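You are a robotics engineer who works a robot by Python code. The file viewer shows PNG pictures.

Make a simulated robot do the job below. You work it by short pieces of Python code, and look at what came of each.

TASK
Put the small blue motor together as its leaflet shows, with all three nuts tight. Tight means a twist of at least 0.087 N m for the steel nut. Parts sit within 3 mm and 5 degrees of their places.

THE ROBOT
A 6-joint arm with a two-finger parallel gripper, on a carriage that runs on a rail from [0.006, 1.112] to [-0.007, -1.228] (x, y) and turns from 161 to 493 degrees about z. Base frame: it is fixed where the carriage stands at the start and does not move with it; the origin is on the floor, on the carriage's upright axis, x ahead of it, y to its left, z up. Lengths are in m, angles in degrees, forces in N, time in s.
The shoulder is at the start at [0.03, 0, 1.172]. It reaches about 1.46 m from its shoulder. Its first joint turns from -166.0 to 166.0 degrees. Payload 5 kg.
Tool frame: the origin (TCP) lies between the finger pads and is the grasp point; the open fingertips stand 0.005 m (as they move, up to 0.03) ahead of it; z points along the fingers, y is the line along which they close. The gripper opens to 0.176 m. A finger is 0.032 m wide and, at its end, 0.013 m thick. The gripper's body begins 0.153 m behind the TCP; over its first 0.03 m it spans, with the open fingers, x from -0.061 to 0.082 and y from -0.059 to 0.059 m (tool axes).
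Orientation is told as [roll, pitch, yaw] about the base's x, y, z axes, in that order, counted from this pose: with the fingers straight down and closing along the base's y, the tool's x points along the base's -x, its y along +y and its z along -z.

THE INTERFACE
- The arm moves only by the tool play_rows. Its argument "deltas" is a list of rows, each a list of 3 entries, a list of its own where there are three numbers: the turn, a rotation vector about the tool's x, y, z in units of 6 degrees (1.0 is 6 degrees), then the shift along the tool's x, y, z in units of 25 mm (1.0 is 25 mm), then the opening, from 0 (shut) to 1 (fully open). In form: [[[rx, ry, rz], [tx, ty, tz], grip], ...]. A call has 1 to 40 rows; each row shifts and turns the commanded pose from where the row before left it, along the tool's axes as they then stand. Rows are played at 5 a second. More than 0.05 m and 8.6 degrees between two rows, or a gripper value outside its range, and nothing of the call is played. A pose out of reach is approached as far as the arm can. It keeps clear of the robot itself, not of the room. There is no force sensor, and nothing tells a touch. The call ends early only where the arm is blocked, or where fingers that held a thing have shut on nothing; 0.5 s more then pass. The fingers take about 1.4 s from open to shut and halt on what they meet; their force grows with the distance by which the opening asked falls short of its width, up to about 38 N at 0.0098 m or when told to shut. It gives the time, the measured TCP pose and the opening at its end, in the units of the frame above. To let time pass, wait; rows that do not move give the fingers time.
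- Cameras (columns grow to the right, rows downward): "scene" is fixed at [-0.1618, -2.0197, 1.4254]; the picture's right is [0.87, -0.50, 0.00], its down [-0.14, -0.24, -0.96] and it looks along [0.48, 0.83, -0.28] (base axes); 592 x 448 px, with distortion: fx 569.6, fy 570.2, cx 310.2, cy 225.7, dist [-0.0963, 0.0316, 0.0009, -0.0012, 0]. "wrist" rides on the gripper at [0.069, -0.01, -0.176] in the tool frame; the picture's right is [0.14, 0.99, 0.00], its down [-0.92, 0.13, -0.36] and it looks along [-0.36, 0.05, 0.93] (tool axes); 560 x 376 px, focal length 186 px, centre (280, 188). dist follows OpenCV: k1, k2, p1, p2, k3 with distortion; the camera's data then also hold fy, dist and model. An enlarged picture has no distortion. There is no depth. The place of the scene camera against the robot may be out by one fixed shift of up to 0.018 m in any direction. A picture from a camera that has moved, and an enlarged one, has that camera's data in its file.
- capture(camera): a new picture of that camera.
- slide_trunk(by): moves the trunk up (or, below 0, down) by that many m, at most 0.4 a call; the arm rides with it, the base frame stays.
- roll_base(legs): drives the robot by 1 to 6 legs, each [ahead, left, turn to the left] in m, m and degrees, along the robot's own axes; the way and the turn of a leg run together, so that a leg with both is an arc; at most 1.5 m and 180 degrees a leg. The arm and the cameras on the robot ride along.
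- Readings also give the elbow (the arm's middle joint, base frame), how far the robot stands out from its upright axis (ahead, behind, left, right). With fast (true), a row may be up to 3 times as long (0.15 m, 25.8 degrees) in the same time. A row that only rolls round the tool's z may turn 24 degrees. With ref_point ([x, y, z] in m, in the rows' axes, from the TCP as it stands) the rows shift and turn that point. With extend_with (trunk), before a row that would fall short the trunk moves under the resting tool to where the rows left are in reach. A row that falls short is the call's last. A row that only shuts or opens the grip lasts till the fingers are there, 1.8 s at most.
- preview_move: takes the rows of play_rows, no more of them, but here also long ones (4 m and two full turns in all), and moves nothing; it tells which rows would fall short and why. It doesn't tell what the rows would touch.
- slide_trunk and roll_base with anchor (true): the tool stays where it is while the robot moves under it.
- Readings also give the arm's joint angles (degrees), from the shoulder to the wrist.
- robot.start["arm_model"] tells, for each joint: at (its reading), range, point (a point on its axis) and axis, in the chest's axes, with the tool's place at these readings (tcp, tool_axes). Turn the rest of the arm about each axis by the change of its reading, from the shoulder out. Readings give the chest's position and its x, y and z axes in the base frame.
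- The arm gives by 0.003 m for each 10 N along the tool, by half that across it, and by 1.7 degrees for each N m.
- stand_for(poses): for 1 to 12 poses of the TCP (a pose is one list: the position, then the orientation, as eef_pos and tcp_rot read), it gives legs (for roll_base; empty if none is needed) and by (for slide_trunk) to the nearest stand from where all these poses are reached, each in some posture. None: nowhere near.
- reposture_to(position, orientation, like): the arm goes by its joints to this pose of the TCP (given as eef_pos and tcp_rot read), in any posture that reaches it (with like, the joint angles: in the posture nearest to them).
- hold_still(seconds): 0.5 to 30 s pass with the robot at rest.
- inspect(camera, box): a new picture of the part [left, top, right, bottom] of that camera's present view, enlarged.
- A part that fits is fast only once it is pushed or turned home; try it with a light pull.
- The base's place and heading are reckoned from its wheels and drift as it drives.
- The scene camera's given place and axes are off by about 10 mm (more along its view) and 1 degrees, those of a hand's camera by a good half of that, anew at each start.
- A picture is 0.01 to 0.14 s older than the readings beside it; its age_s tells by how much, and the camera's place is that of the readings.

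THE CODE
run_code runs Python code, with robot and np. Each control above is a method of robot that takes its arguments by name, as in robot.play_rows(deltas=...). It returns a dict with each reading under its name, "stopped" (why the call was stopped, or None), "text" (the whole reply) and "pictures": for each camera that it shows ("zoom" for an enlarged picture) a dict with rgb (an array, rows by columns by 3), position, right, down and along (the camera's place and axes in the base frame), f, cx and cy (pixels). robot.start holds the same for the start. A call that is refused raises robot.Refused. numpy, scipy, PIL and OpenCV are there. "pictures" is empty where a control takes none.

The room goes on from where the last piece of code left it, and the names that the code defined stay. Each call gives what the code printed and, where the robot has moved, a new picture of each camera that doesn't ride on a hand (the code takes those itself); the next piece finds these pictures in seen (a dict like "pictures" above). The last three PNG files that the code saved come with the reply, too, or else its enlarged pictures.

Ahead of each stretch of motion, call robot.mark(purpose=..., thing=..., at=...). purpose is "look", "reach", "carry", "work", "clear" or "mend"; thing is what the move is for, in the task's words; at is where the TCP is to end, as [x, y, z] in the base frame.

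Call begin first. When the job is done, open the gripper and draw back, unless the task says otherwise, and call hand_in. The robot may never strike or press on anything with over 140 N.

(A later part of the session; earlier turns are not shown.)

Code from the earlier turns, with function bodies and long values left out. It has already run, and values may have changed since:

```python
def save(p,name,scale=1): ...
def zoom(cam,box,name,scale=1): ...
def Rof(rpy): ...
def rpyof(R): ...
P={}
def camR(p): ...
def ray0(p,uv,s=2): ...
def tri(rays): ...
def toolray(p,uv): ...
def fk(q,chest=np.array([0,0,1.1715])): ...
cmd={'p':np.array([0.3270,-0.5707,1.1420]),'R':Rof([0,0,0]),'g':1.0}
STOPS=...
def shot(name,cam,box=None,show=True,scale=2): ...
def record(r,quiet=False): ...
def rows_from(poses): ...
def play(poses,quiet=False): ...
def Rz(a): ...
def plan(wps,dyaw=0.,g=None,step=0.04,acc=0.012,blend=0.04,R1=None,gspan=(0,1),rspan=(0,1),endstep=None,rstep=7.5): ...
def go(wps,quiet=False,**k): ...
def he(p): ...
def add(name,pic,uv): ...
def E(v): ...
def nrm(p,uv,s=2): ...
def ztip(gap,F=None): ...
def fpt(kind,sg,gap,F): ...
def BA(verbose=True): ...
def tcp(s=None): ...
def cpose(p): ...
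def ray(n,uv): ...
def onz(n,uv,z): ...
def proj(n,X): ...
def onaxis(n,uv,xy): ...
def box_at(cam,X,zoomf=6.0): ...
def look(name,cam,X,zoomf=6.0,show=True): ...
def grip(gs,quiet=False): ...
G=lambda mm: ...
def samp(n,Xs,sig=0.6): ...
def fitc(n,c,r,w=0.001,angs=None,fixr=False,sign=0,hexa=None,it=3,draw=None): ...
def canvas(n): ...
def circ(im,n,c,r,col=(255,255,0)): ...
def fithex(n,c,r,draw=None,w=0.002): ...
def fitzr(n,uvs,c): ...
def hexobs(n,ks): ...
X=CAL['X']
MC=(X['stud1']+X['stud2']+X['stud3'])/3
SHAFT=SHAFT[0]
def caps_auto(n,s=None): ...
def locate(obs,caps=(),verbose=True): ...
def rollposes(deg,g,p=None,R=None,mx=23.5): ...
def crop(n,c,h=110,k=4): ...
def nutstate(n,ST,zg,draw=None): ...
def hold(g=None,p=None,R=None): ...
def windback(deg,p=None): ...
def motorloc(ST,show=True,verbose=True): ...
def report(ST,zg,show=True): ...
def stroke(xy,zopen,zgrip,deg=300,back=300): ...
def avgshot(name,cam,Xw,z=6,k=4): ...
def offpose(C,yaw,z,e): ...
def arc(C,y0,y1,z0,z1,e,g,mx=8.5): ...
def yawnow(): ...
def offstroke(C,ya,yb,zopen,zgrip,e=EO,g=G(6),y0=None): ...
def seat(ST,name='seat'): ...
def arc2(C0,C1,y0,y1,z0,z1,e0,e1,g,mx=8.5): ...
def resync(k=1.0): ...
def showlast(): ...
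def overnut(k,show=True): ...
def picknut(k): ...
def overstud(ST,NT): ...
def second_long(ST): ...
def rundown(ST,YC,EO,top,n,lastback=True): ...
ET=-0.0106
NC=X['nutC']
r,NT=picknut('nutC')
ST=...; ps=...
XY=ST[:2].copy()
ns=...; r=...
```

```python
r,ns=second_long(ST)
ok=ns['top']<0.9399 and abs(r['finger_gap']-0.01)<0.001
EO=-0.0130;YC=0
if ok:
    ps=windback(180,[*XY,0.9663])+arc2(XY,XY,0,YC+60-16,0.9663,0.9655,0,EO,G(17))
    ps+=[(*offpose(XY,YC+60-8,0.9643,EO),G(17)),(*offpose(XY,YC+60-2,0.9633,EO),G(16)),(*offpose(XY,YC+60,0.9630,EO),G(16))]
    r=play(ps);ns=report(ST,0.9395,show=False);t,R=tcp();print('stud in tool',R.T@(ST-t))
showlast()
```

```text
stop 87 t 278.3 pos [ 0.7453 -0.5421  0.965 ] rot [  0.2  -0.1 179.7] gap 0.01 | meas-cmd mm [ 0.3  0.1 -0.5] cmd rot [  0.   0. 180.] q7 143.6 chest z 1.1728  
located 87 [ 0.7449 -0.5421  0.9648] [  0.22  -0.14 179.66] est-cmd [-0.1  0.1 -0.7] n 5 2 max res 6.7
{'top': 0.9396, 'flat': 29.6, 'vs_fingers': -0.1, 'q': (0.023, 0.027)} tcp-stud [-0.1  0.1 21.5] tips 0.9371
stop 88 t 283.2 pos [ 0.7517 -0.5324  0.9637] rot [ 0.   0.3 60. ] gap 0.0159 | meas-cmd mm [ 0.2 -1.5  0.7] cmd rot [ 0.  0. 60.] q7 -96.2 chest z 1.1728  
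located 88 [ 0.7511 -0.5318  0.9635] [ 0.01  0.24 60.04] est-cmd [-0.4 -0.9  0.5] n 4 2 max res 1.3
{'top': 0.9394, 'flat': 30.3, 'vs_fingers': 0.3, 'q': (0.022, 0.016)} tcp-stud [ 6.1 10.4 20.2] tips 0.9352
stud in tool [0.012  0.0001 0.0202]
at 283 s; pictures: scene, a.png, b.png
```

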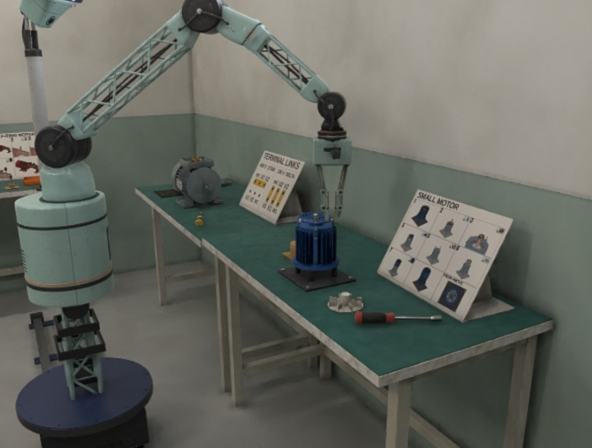

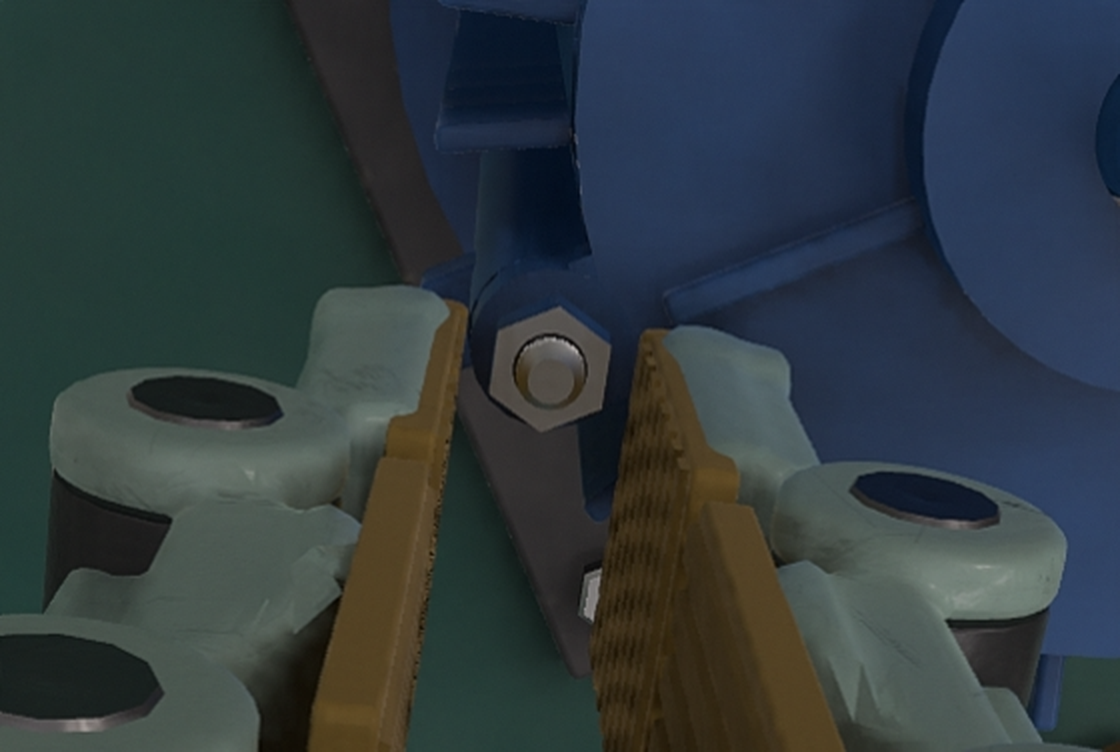

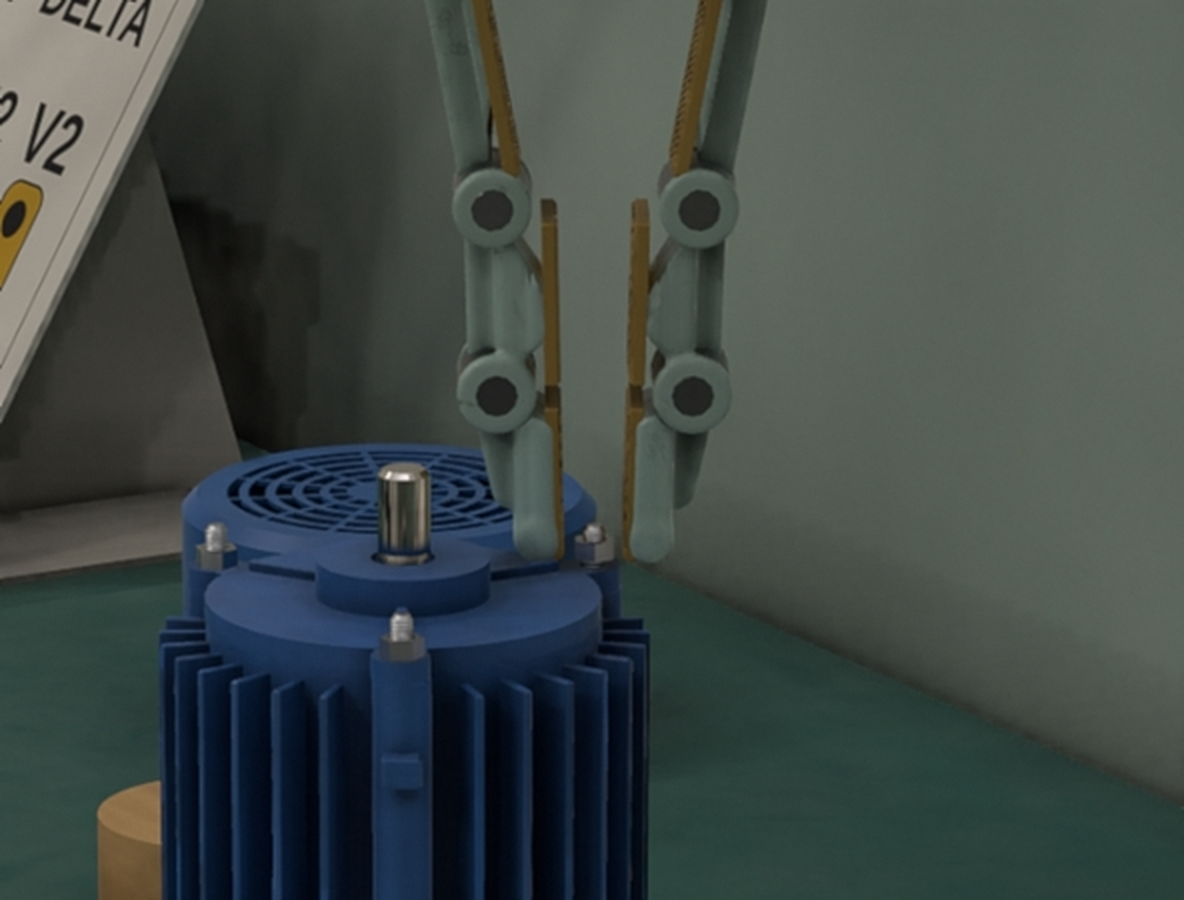

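```python
EO=-0.0129
ok,top=rundown(ST,YC,EO,0.93952,7,lastback=False);print(ok,top);showlast()
```

```text
stroke 0 gap 0.0101 {'top': 0.9391, 'flat': 30.5, 'vs_fingers': 0.7, 'q': (0.03, 0.015)} stud in tool [13.1  0.  19.6]
   back {'top': 0.9392, 'flat': 30.3, 'vs_fingers': 0.3, 'q': (0.024, 0.015)} stud in tool [12.8  0.3 20.2]
stroke 1 gap 0.01 {'top': 0.9387, 'flat': 30.6, 'vs_fingers': 0.7, 'q': (0.025, 0.015)} stud in tool [13.7  0.1 18.9]
   back {'top': 0.9388, 'flat': 30.0, 'vs_fingers': 0.2, 'q': (0.023, 0.035)} stud in tool [13.2  1.  20.1]
stroke 2 gap 0.0099 {'top': 0.9385, 'flat': 30.1, 'vs_fingers': 0.5, 'q': (0.019, 0.025)} stud in tool [13.4  0.1 18.7]
   back {'top': 0.9385, 'flat': 30.3, 'vs_fingers': 0.4, 'q': (0.027, 0.025)} stud in tool [13.9  1.7 20.4]
stroke 3 gap 0.0098 {'top': 0.9382, 'flat': 30.3, 'vs_fingers': 0.4, 'q': (0.023, 0.015)} stud in tool [13.6  0.  18.2]
   back {'top': 0.9381, 'flat': 28.5, 'vs_fingers': -1.7, 'q': (0.019, 0.027)} stud in tool [13.9  0.8 20.3]
stroke 4 gap 0.0103 {'top': 0.9379, 'flat': 29.7, 'vs_fingers': 0.3, 'q': (0.016, 0.025)} stud in tool [13.1  0.  18.2]
   back {'top': 0.9379, 'flat': 29.1, 'vs_fingers': -0.8, 'q': (0.018, 0.014)} stud in tool [12.9  0.1 18.9]
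stroke 5 gap 0.0098 {'top': 0.9375, 'flat': 29.9, 'vs_fingers': 0.0, 'q': (0.023, 0.015)} stud in tool [13.3  0.1 17.8]
   back {'top': 0.9375, 'flat': 29.5, 'vs_fingers': -0.2, 'q': (0.026, 0.022)} stud in tool [13.9  1.5 19.3]
stroke 6 gap 0.0099 {'top': 0.937, 'flat': 30.7, 'vs_fingers': 1.0, 'q': (0.026, 0.015)} stud in tool [13.3 -0.  18.3]
True 0.9372099999999997
at 336 s; pictures: scene, a.png, b.png
```

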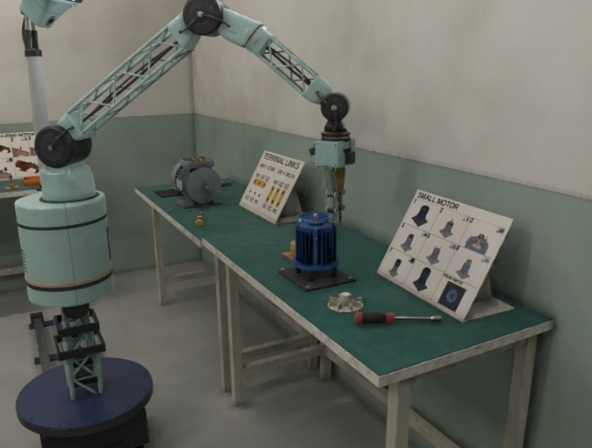

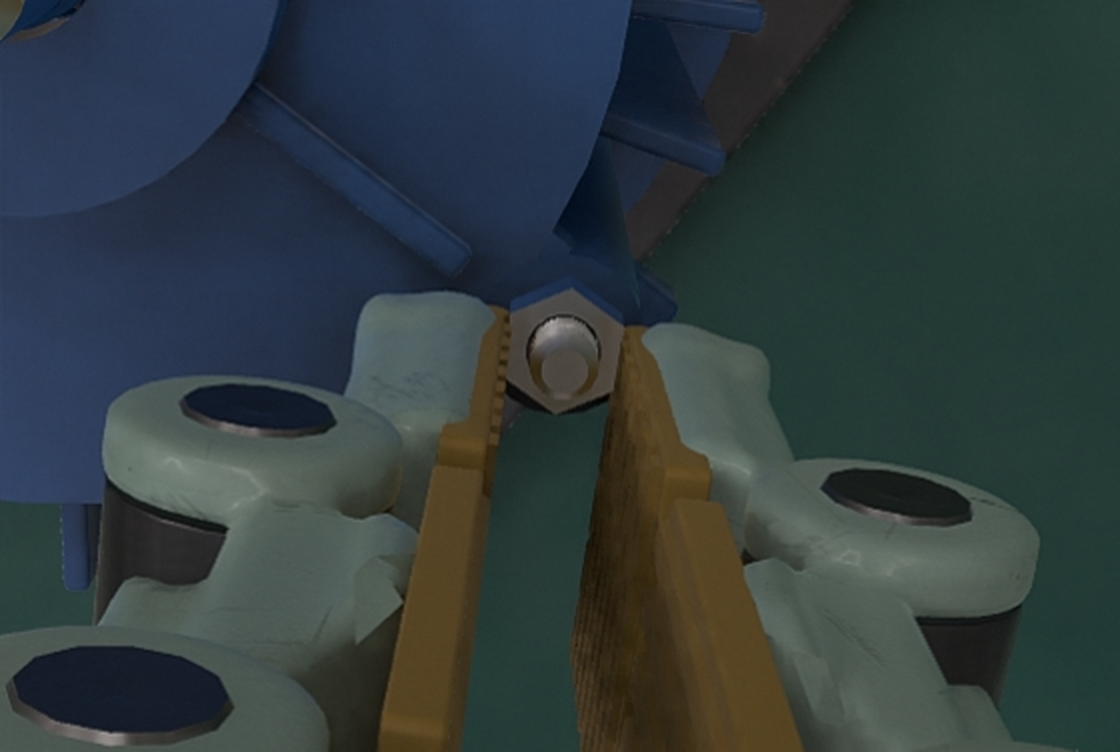

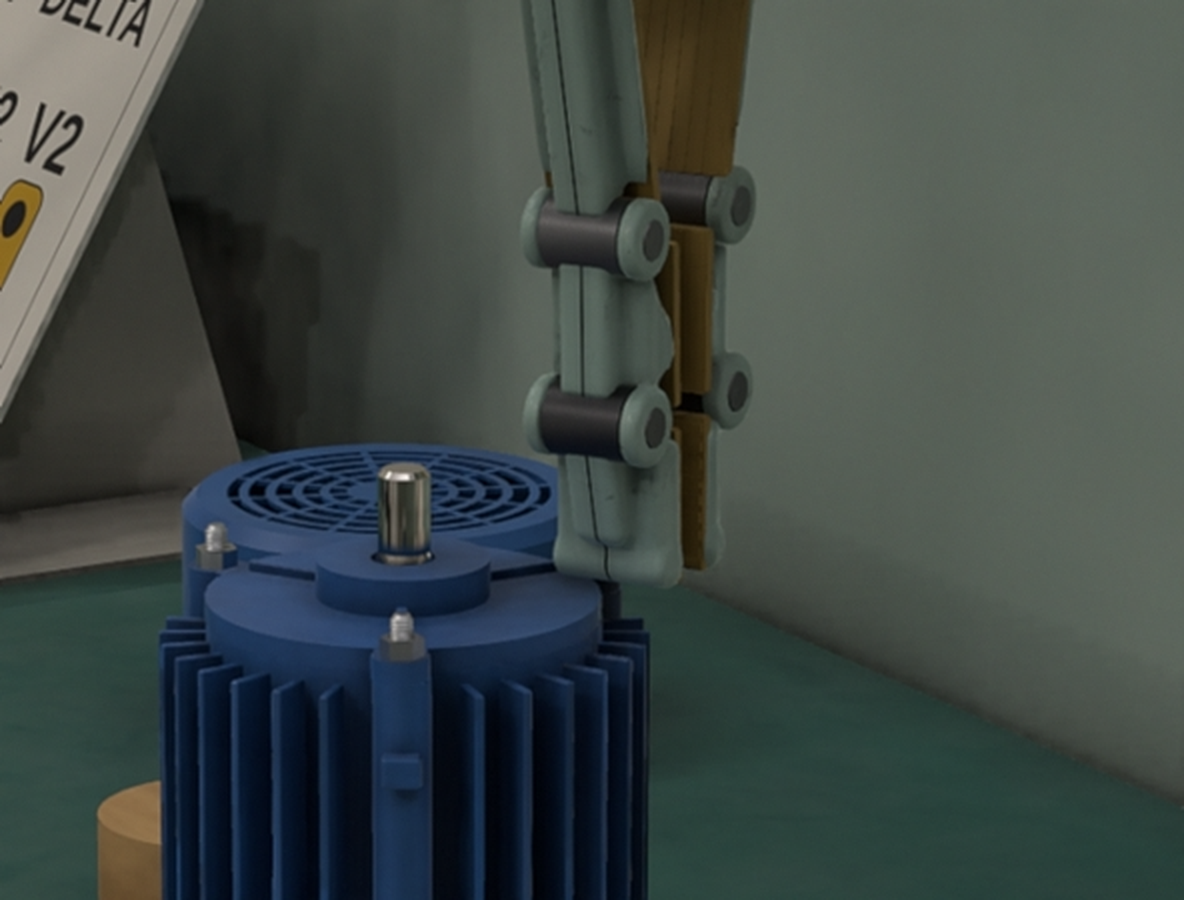

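```python
r=play(hold(G(16))+arc2(XY,XY,YC-60,YC,0.9624,0.9615,EO,ET,G(16)))
ns=report(ST,0.9371,show=False);resync(0.8)
pp=offpose(XY,YC,0.9612,ET)
robot.mark(purpose='work',thing='nut',at=list(offpose(XY,YC-43,0.9612,ET)[0]))
r=play([(*pp,G(15)),(*pp,0)]+arc(XY,YC,YC-43,0.9612,0.9608,ET,0,mx=5.5))
ns=report(ST,0.9371);t,R=tcp();print('stud in tool',R.T@(ST-t))
for k in ('stud1','stud2'):
    n=f'w{len(STOPS)-1}_{k}';look(n,'wrist',X[k],6,show=False);print(k,nutstate(n,X[k],0.9371))
save(P[f'w{len(STOPS)-1}_m'],'a.png',2)
```

```text
stop 102 t 338.4 pos [ 0.7563 -0.5419  0.9626] rot [-0.2 -0.3  0. ] gap 0.0159 | meas-cmd mm [0.7 0.3 1.1] cmd rot [ 0.  0. -0.] q7 -36.6 chest z 1.1728  
located 102 [ 0.7568 -0.5419  0.9619] [-0.16 -0.16  0.  ] est-cmd [1.2 0.3 0.4] n 5 2 max res 3.0
{'top': 0.9372, 'flat': 30.7, 'vs_fingers': 0.7, 'q': (0.016, 0.028)} tcp-stud [11.8  0.3 18.6] tips 0.9336
stop 103 t 341.4 pos [ 0.7529 -0.549   0.9624] rot [ -0.1   0.1 -42.5] gap 0.0106 | meas-cmd mm [0.1 0.4 1.6] cmd rot [  0.   0. -43.] q7 5.2 chest z 1.1728  
located 103 [ 0.7532 -0.5497  0.9607] [  0.03   0.05 -42.54] est-cmd [ 0.4 -0.3 -0.1] n 4 0 max res 12.7
{'top': 0.9373, 'flat': 58.5, 'vs_fingers': 11.0, 'q': (0.022, 0.021)} tcp-stud [ 8.2 -7.5 17.4] tips 0.9329
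stud in tool [ 0.0111 -0.      0.0174]
stud1 {'top': 0.9372, 'flat': 46.6, 'vs_fingers': -0.9, 'q': (0.01, 0.014)}
stud2 {'top': 0.937, 'flat': 58.0, 'vs_fingers': 10.5, 'q': (0.018, 0.015)}
at 341 s; pictures: scene, w103_n.png, s103_n.png, a.png
```

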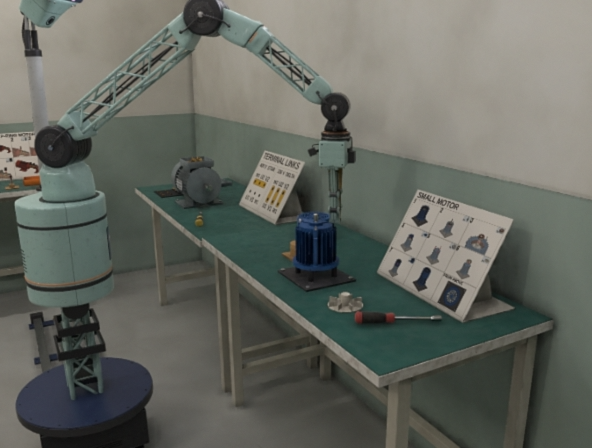

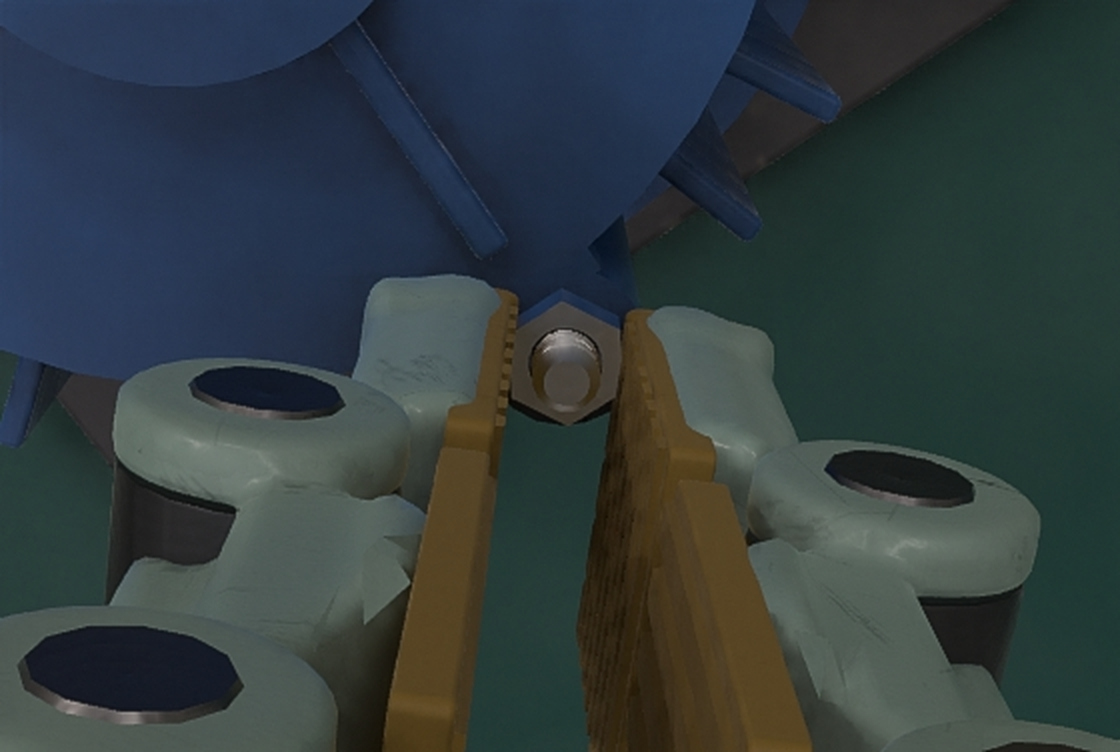

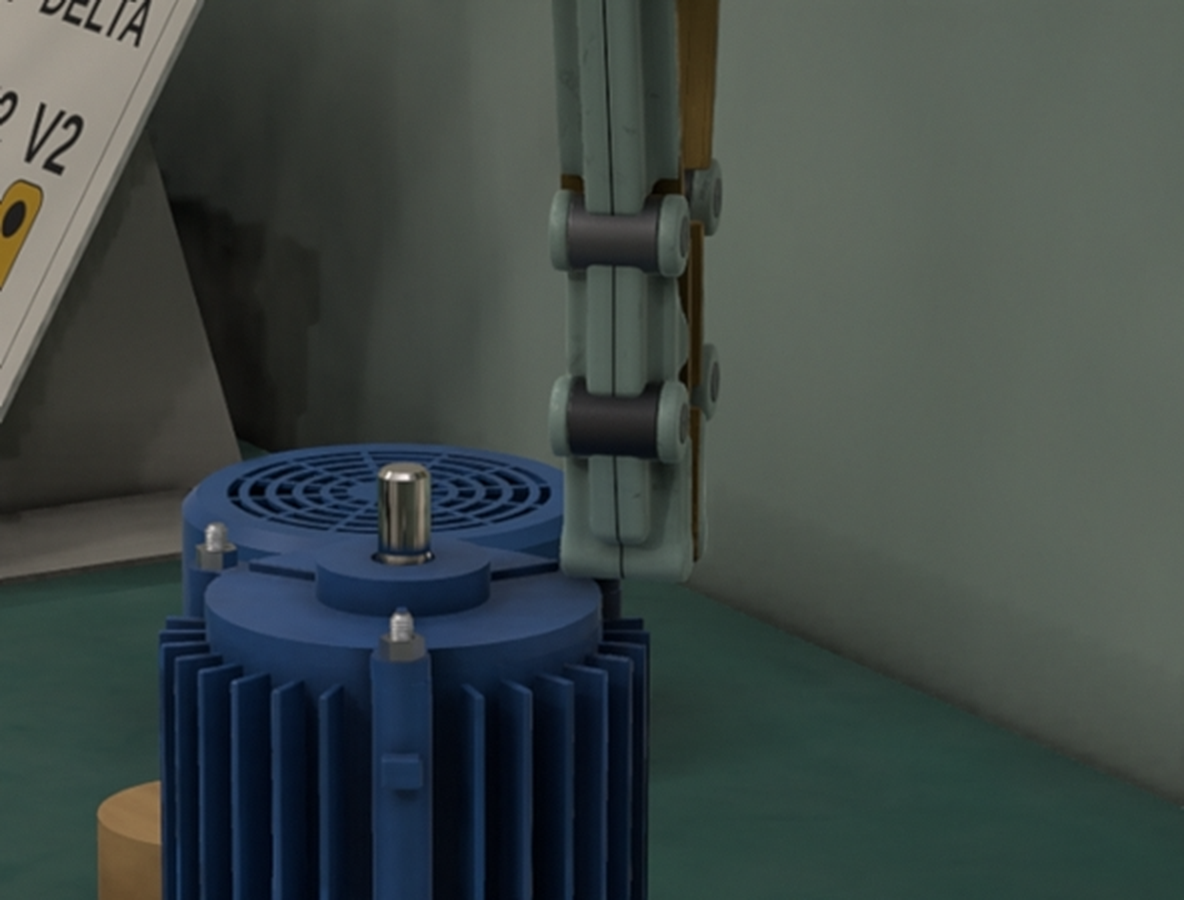

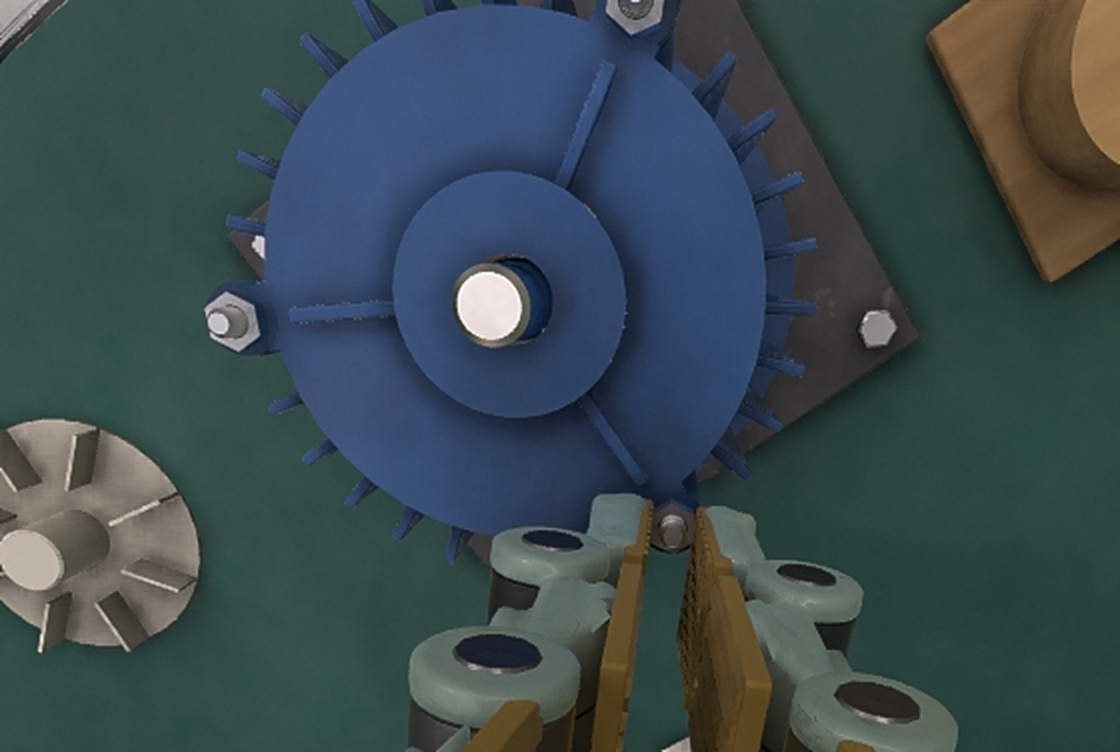

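```python
FA=X['fan']
print('hub',onaxis('s_tool',(189,325),FA),onaxis('s_tool',(270,325),FA),'disc',onaxis('s_tool',(69,420),FA),onaxis('s_tool',(390,422),FA))
print('blade top',tri([ray('w1_d',(135,297)),ray('w0_fan',(628,386))]))
robot.mark(purpose='clear',thing='nut',at=list(cmd['p']+[0,0,0.04]))
r=play(hold(G(18)))
robot.mark(purpose='reach',thing='fan',at=[FA[0],FA[1],0.81])
ps=plan([[cmd['p'][0],cmd['p'][1],1.005],[0.70,-0.69,0.995],[FA[0],FA[1],0.92],[FA[0],FA[1],0.836]],dyaw=58,rspan=(0.08,0.8),g=G(42),gspan=(0.1,0.7),blend=[0.018,0.05,0.04],step=0.035,acc=0.009,endstep=0.006)
r=play(ps);s=len(STOPS)-1
look('wf_a','wrist',FA,3.5);look('sf_a','scene',FA+[0,0,0.025],6)
seat(np.array([MC[0],MC[1],0.943]))
```

```text
hub (-0.0127, 0.7923) (0.0125, 0.7929) disc (-0.05, 0.7601) (0.0504, 0.7618)
blade top (array([ 0.6753, -0.8203,  0.7759]), [0.32, 0.32])
stop 104 t 341.9 pos [ 0.7528 -0.5491  0.9628] rot [  0.2   0.  -43. ] gap 0.0176 | meas-cmd mm [0.  0.3 2. ] cmd rot [  0.   0. -43.] q7 5.7 chest z 1.1728  
stop 105 t 345.8 pos [ 0.6465 -0.7798  0.8357] rot [ 0.   0.2 15. ] gap 0.0409 | meas-cmd mm [-0.6 -0.8 -0.3] cmd rot [ 0.  0. 15.] q7 -66.4 chest z 1.1728
at 346 s; pictures: scene, wf_a.png, sf_a.png, seat.png
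```

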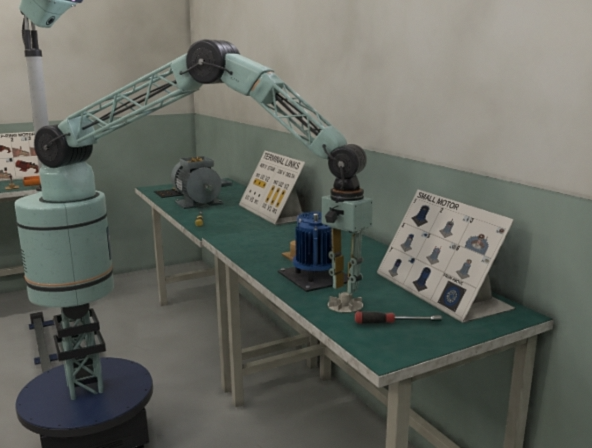

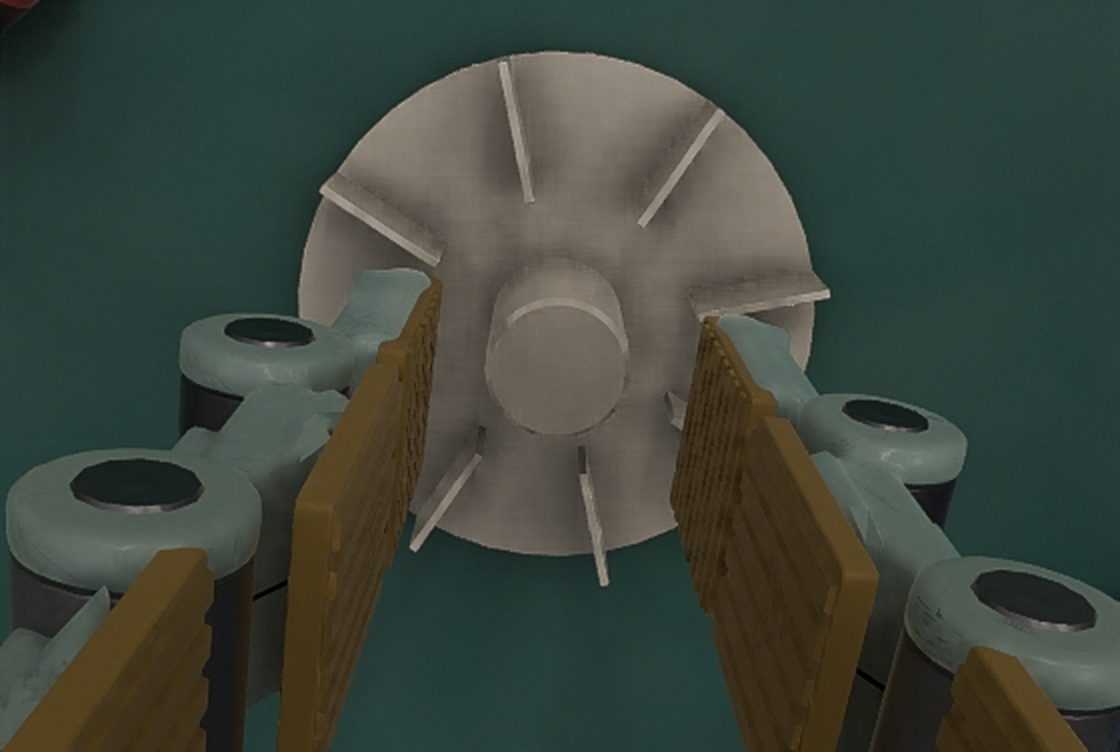

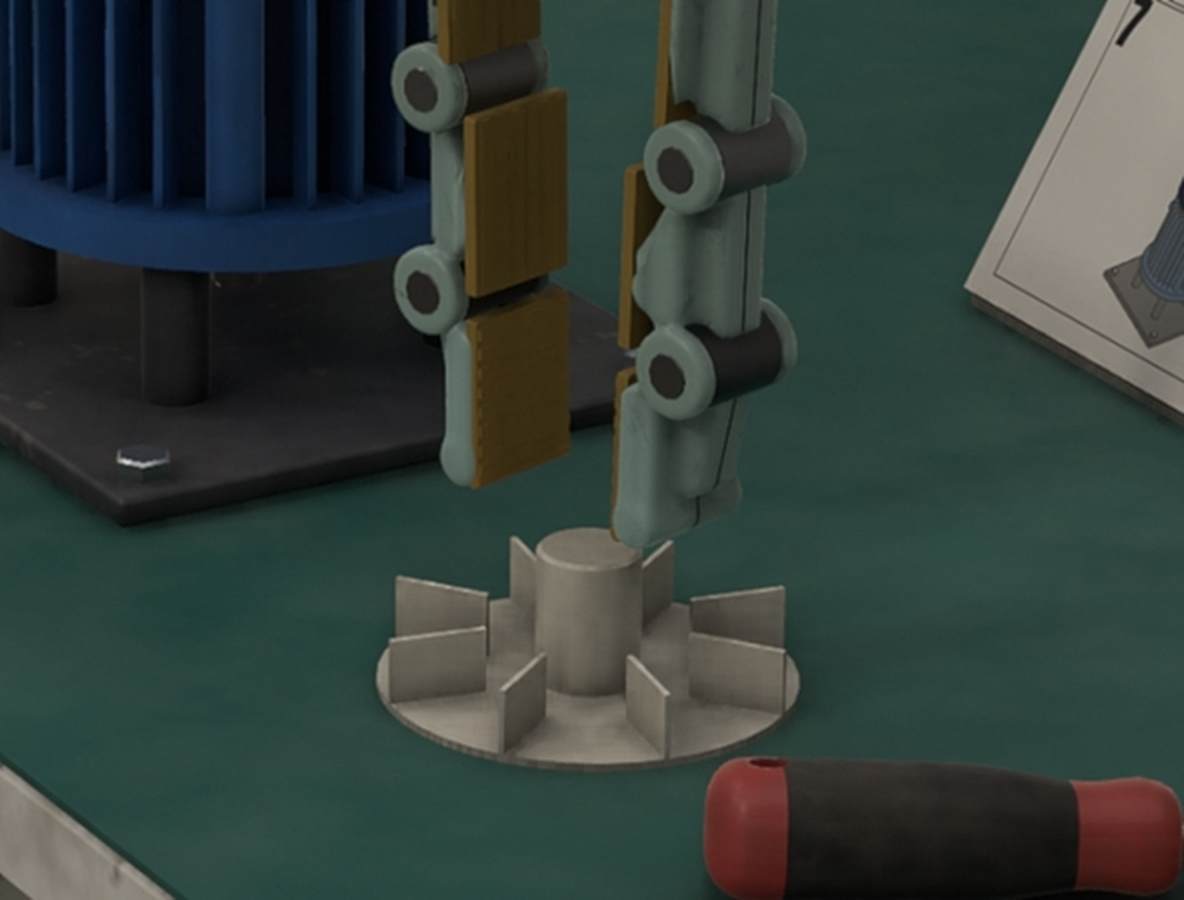

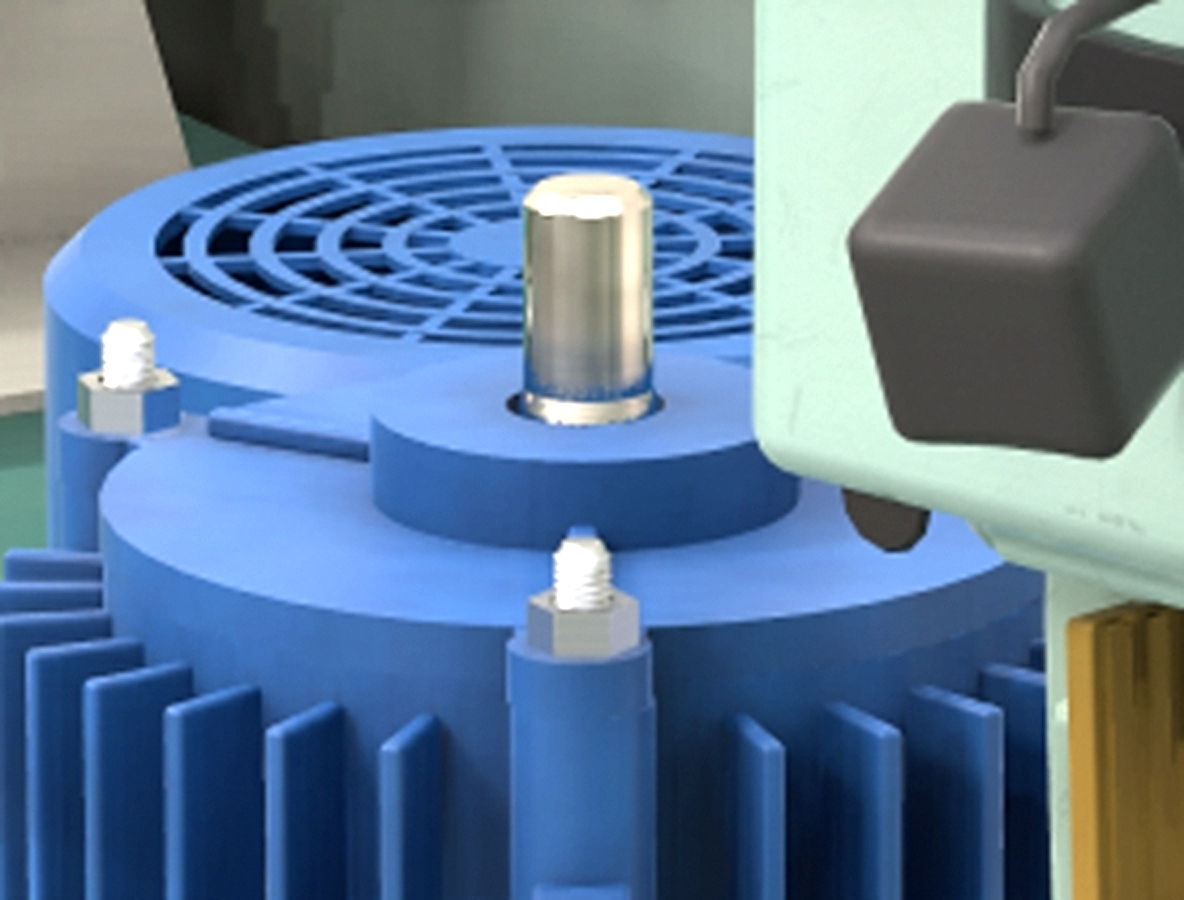

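```python
n='wf_a';DISC=np.array([FA[0],FA[1],0.7608]);f=fitc(n,DISC,0.05,w=0.002,sign=-1,angs=np.r_[np.arange(130,260,3),np.arange(-15,45,3)]);print(f)
t,R=locate([(n,DISC,proj(n,f[0])),(n,FA,(557,370))],caps_auto('sf_a'));resync()
robot.mark(purpose='reach',thing='fan',at=[FA[0],FA[1],0.8095])
ps=plan([[FA[0],FA[1],0.825],[FA[0],FA[1],0.8095]],acc=0.005,g=G(35),blend=0.004)
ps+=[(ps[-1][0],ps[-1][1],G(x)) for x in (28,19,0)]
r=play(ps)
look('wf_b','wrist',FA,3.5,show=False);look('sf_b','scene',FA+[0,0,0.025],6,show=False)
n='wf_b';f=fitc(n,DISC,0.05,w=0.002,sign=-1,angs=np.r_[np.arange(130,260,3),np.arange(0,30,3)]);print(f)
t,R=locate([(n,DISC,proj(n,f[0]))],caps_auto('sf_b'));f=fitc(n,DISC,0.05,w=0.002,sign=-1,angs=np.r_[np.arange(130,260,3),np.arange(0,30,3)]);DT=R.T@(f[0]-t);print('disc top in tool',DT)
if abs(r['finger_gap']-0.025)<0.002:
    robot.mark(purpose='carry',thing='fan',at=[SHAFT[0],SHAFT[1],0.996])
    r=go([[FA[0],FA[1],0.92],[0.662,-0.69,1.042],[SHAFT[0],SHAFT[1],1.042],[SHAFT[0],SHAFT[1],1.023]],dyaw=45,rspan=(0.1,0.85),blend=[0.05,0.05,0.012],step=0.035,acc=0.008,endstep=0.004)
    look('wf_c','wrist',[0.685,-0.546,0.975],2.4);look('sf_c','scene',[0.687,-0.5418,0.99],6)
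```

```text
(array([ 0.6475, -0.7792,  0.7608]), 0.04979, 0.044, 0.0)
located 105 [ 0.647  -0.7789  0.8364] [ 0.05  0.21 15.04] est-cmd [-0.1  0.1  0.4] n 2 2 max res 2.5
stop 106 t 348.3 pos [ 0.6473 -0.7785  0.8101] rot [ 0.1  0.2 15. ] gap 0.0249 | meas-cmd mm [0.2 0.5 0.6] cmd rot [ 0.  0. 15.] q7 -66.4 chest z 1.1728  
(array([ 0.6476, -0.7787,  0.7608]), 0.04997, 0.043, 0.0)
located 106 [ 0.6478 -0.779   0.8099] [ 0.13  0.2  15.06] est-cmd [0.7 0.  0.4] n 1 2 max res 2.4
disc top in tool [ 0.0003 -0.0001  0.0491]
stop 107 t 352.6 pos [ 0.6883 -0.5411  1.024 ] rot [ 0.2 -0.2 59.6] gap 0.0249 | meas-cmd mm [1.3 0.6 1. ] cmd rot [ 0.  0. 60.] q7 -99.3 chest z 1.1728
at 353 s; pictures: scene, wf_c.png, sf_c.png
```

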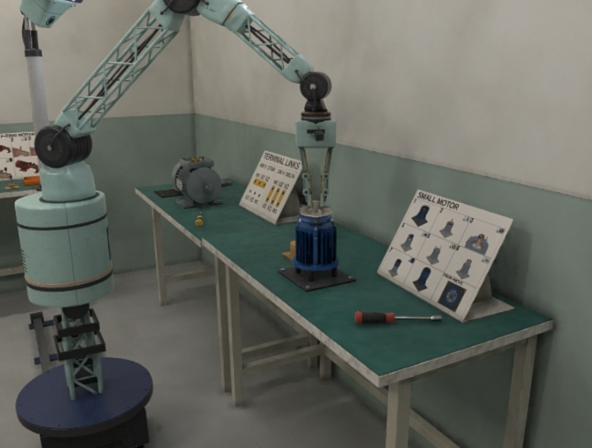

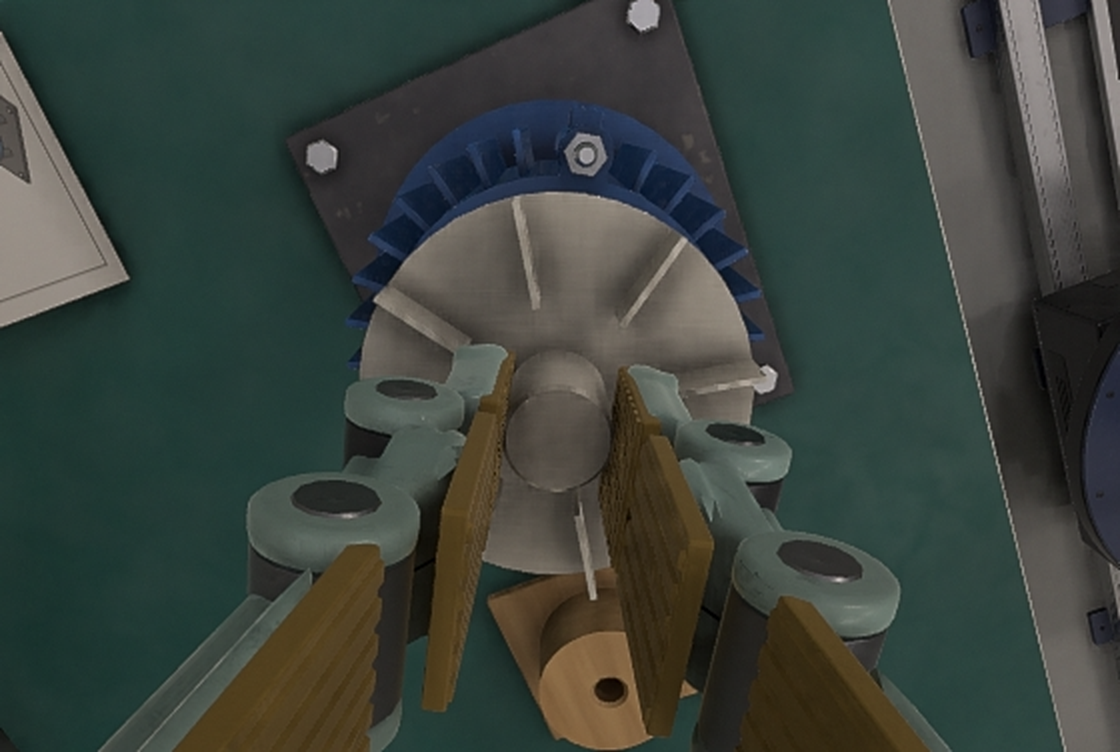

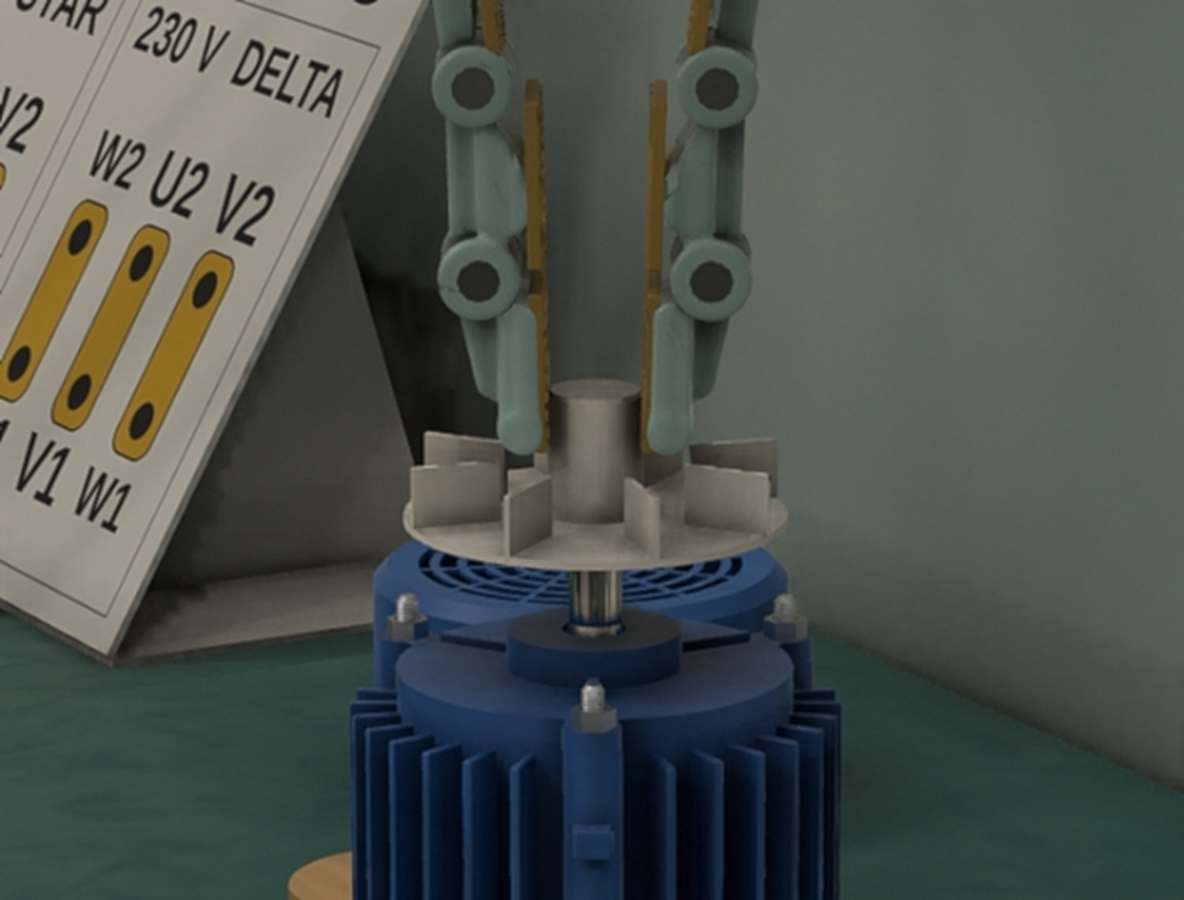

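```python
n='wf_c'
t,R=locate(hexobs(n,['bolt3'])+[(n,X['stud2'],(586,155.5)),(n,X['bolt2'],(644,15))],caps_auto('sf_c'))
f=fitc(n,t+R@DT,0.05,w=0.0015,sign=-1,angs=np.r_[np.arange(170,315,3),np.arange(45,75,3)]);print(f,'fan-shaft',(f[0]-SHAFT)*1e3,R.T@(f[0]-t))
print('scene lateral',onaxis('sf_c',(596,517),SHAFT),onaxis('sf_c',(595.5,590),SHAFT))
d=(SHAFT-f[0])[:2];resync();FXY=cmd['p'][:2]+d
if np.linalg.norm(d)<0.003:
    r=go([[*FXY,1.020],[*FXY,0.996]],step=0.004,acc=0.0015,blend=0.0015)
    look('sf_d','scene',[0.687,-0.5418,0.99],6);look('wf_d','wrist',[0.685,-0.546,0.955],2.4)
    locate(hexobs('wf_d',['bolt3']),caps_auto('sf_d'))
```

```text
located 107 [ 0.687  -0.5423  1.0233] [ 0.2  -0.19 59.62] est-cmd [-0.  -0.5  0.3] n 3 2 max res 1.1
(array([ 0.6869, -0.5423,  0.9742]), 0.04994, 0.059, 0.0) fan-shaft [-0.1424 -0.5986  7.4069] [ 0.0003 -0.0001  0.0491]
scene lateral (0.0004, 0.9725) (0.0002, 0.9528)
stop 108 t 354.8 pos [ 0.687  -0.541   0.9971] rot [ 0.   0.  60.2] gap 0.0249 | meas-cmd mm [-0.2  0.7  1.1] cmd rot [ 0.  0. 60.] q7 -99.5 chest z 1.1728  
located 108 [ 0.6872 -0.5419  0.9972] [ 0.05  0.04 60.18] est-cmd [ 0.  -0.2  1.2] n 1 2 max res 0.7
at 355 s; pictures: scene, sf_d.png, wf_d.png
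```

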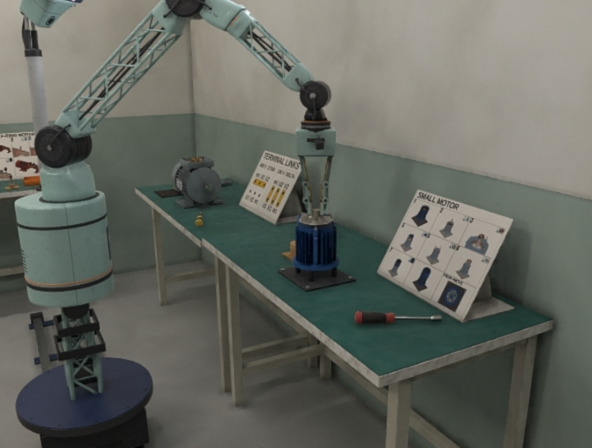

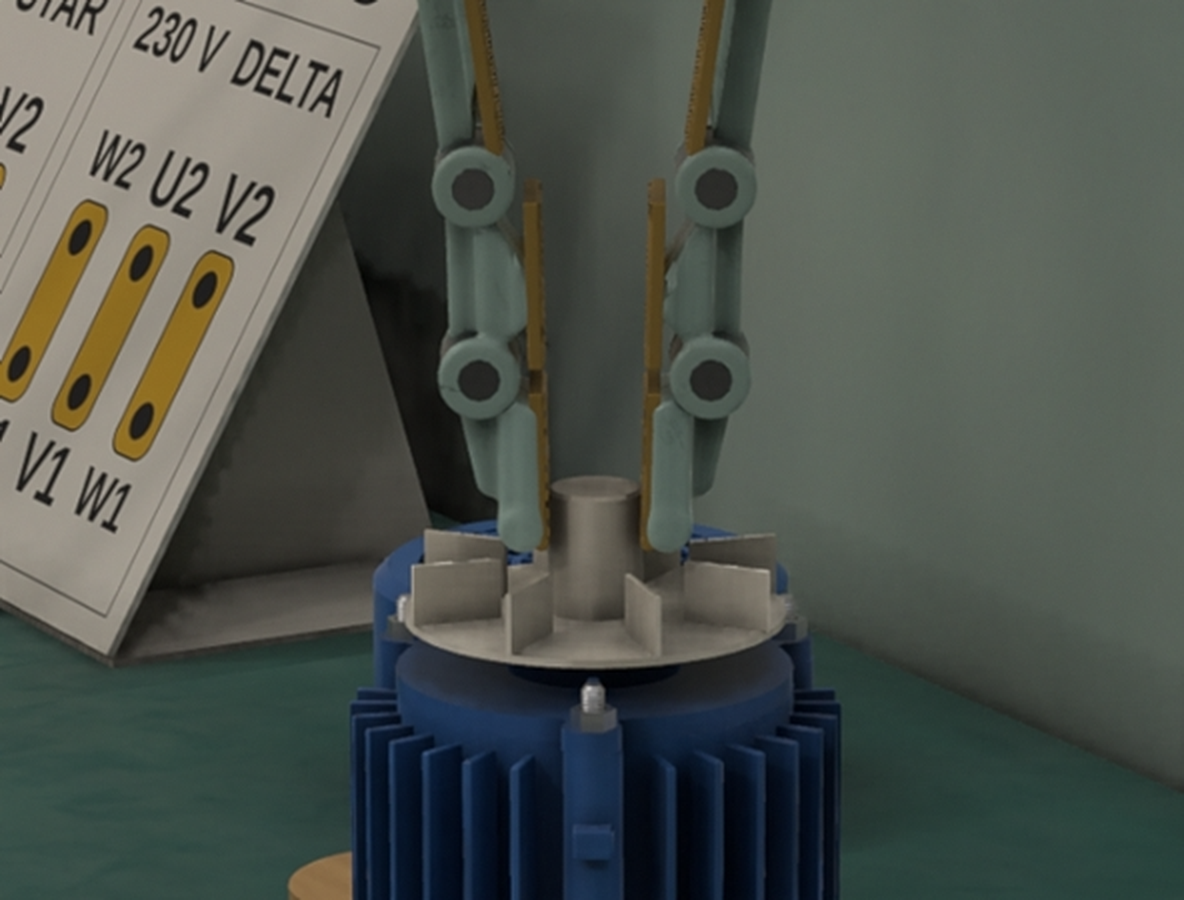

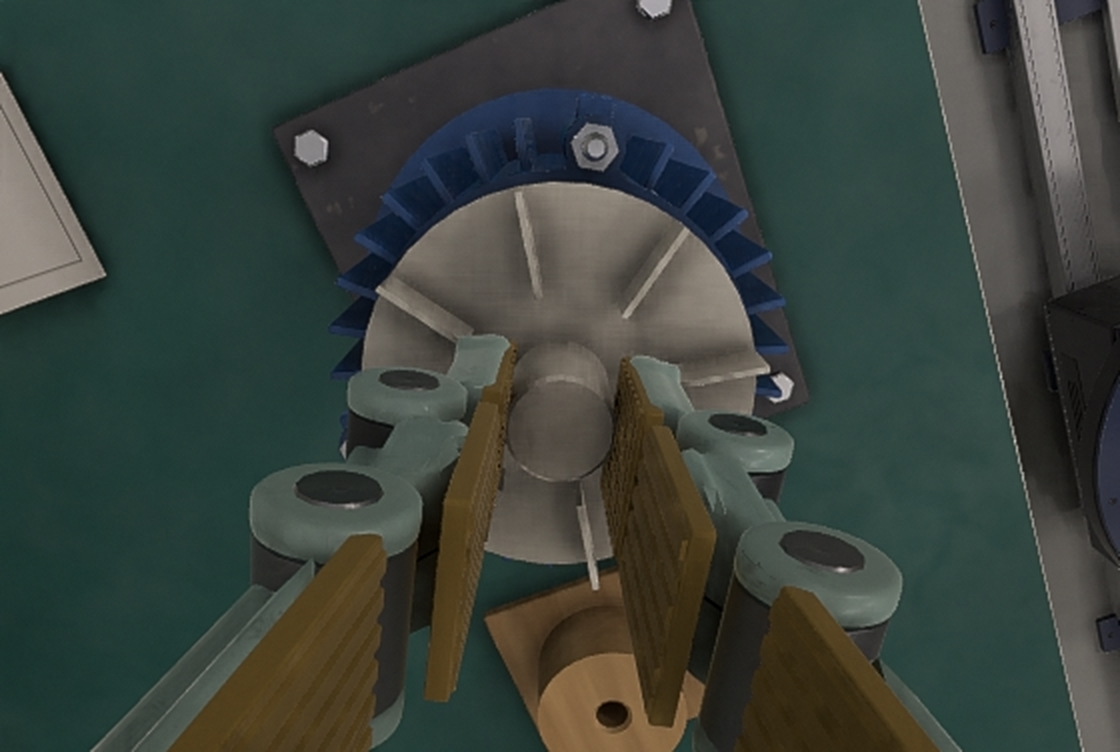

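```python
robot.mark(purpose='work',thing='fan',at=[FXY[0],FXY[1],0.996])
r=go([[*FXY,0.987]],step=0.003,acc=0.002)
look('sf_e','scene',[0.687,-0.5418,0.99],6);t1,_=locate([],caps_auto('sf_e'))
```

```text
stop 109 t 355.9 pos [ 0.687  -0.5411  0.9971] rot [ 0.   0.  60.2] gap 0.0249 | meas-cmd mm [-0.2  0.6 10.1] cmd rot [ 0.  0. 60.] q7 -99.6 chest z 1.1716  
located 109 [ 0.6875 -0.5414  0.9969] [ 0.  -0.  60.2] est-cmd [0.3 0.3 9.9] n 0 2 max res 0.5
at 356 s; pictures: scene, sf_e.png
```

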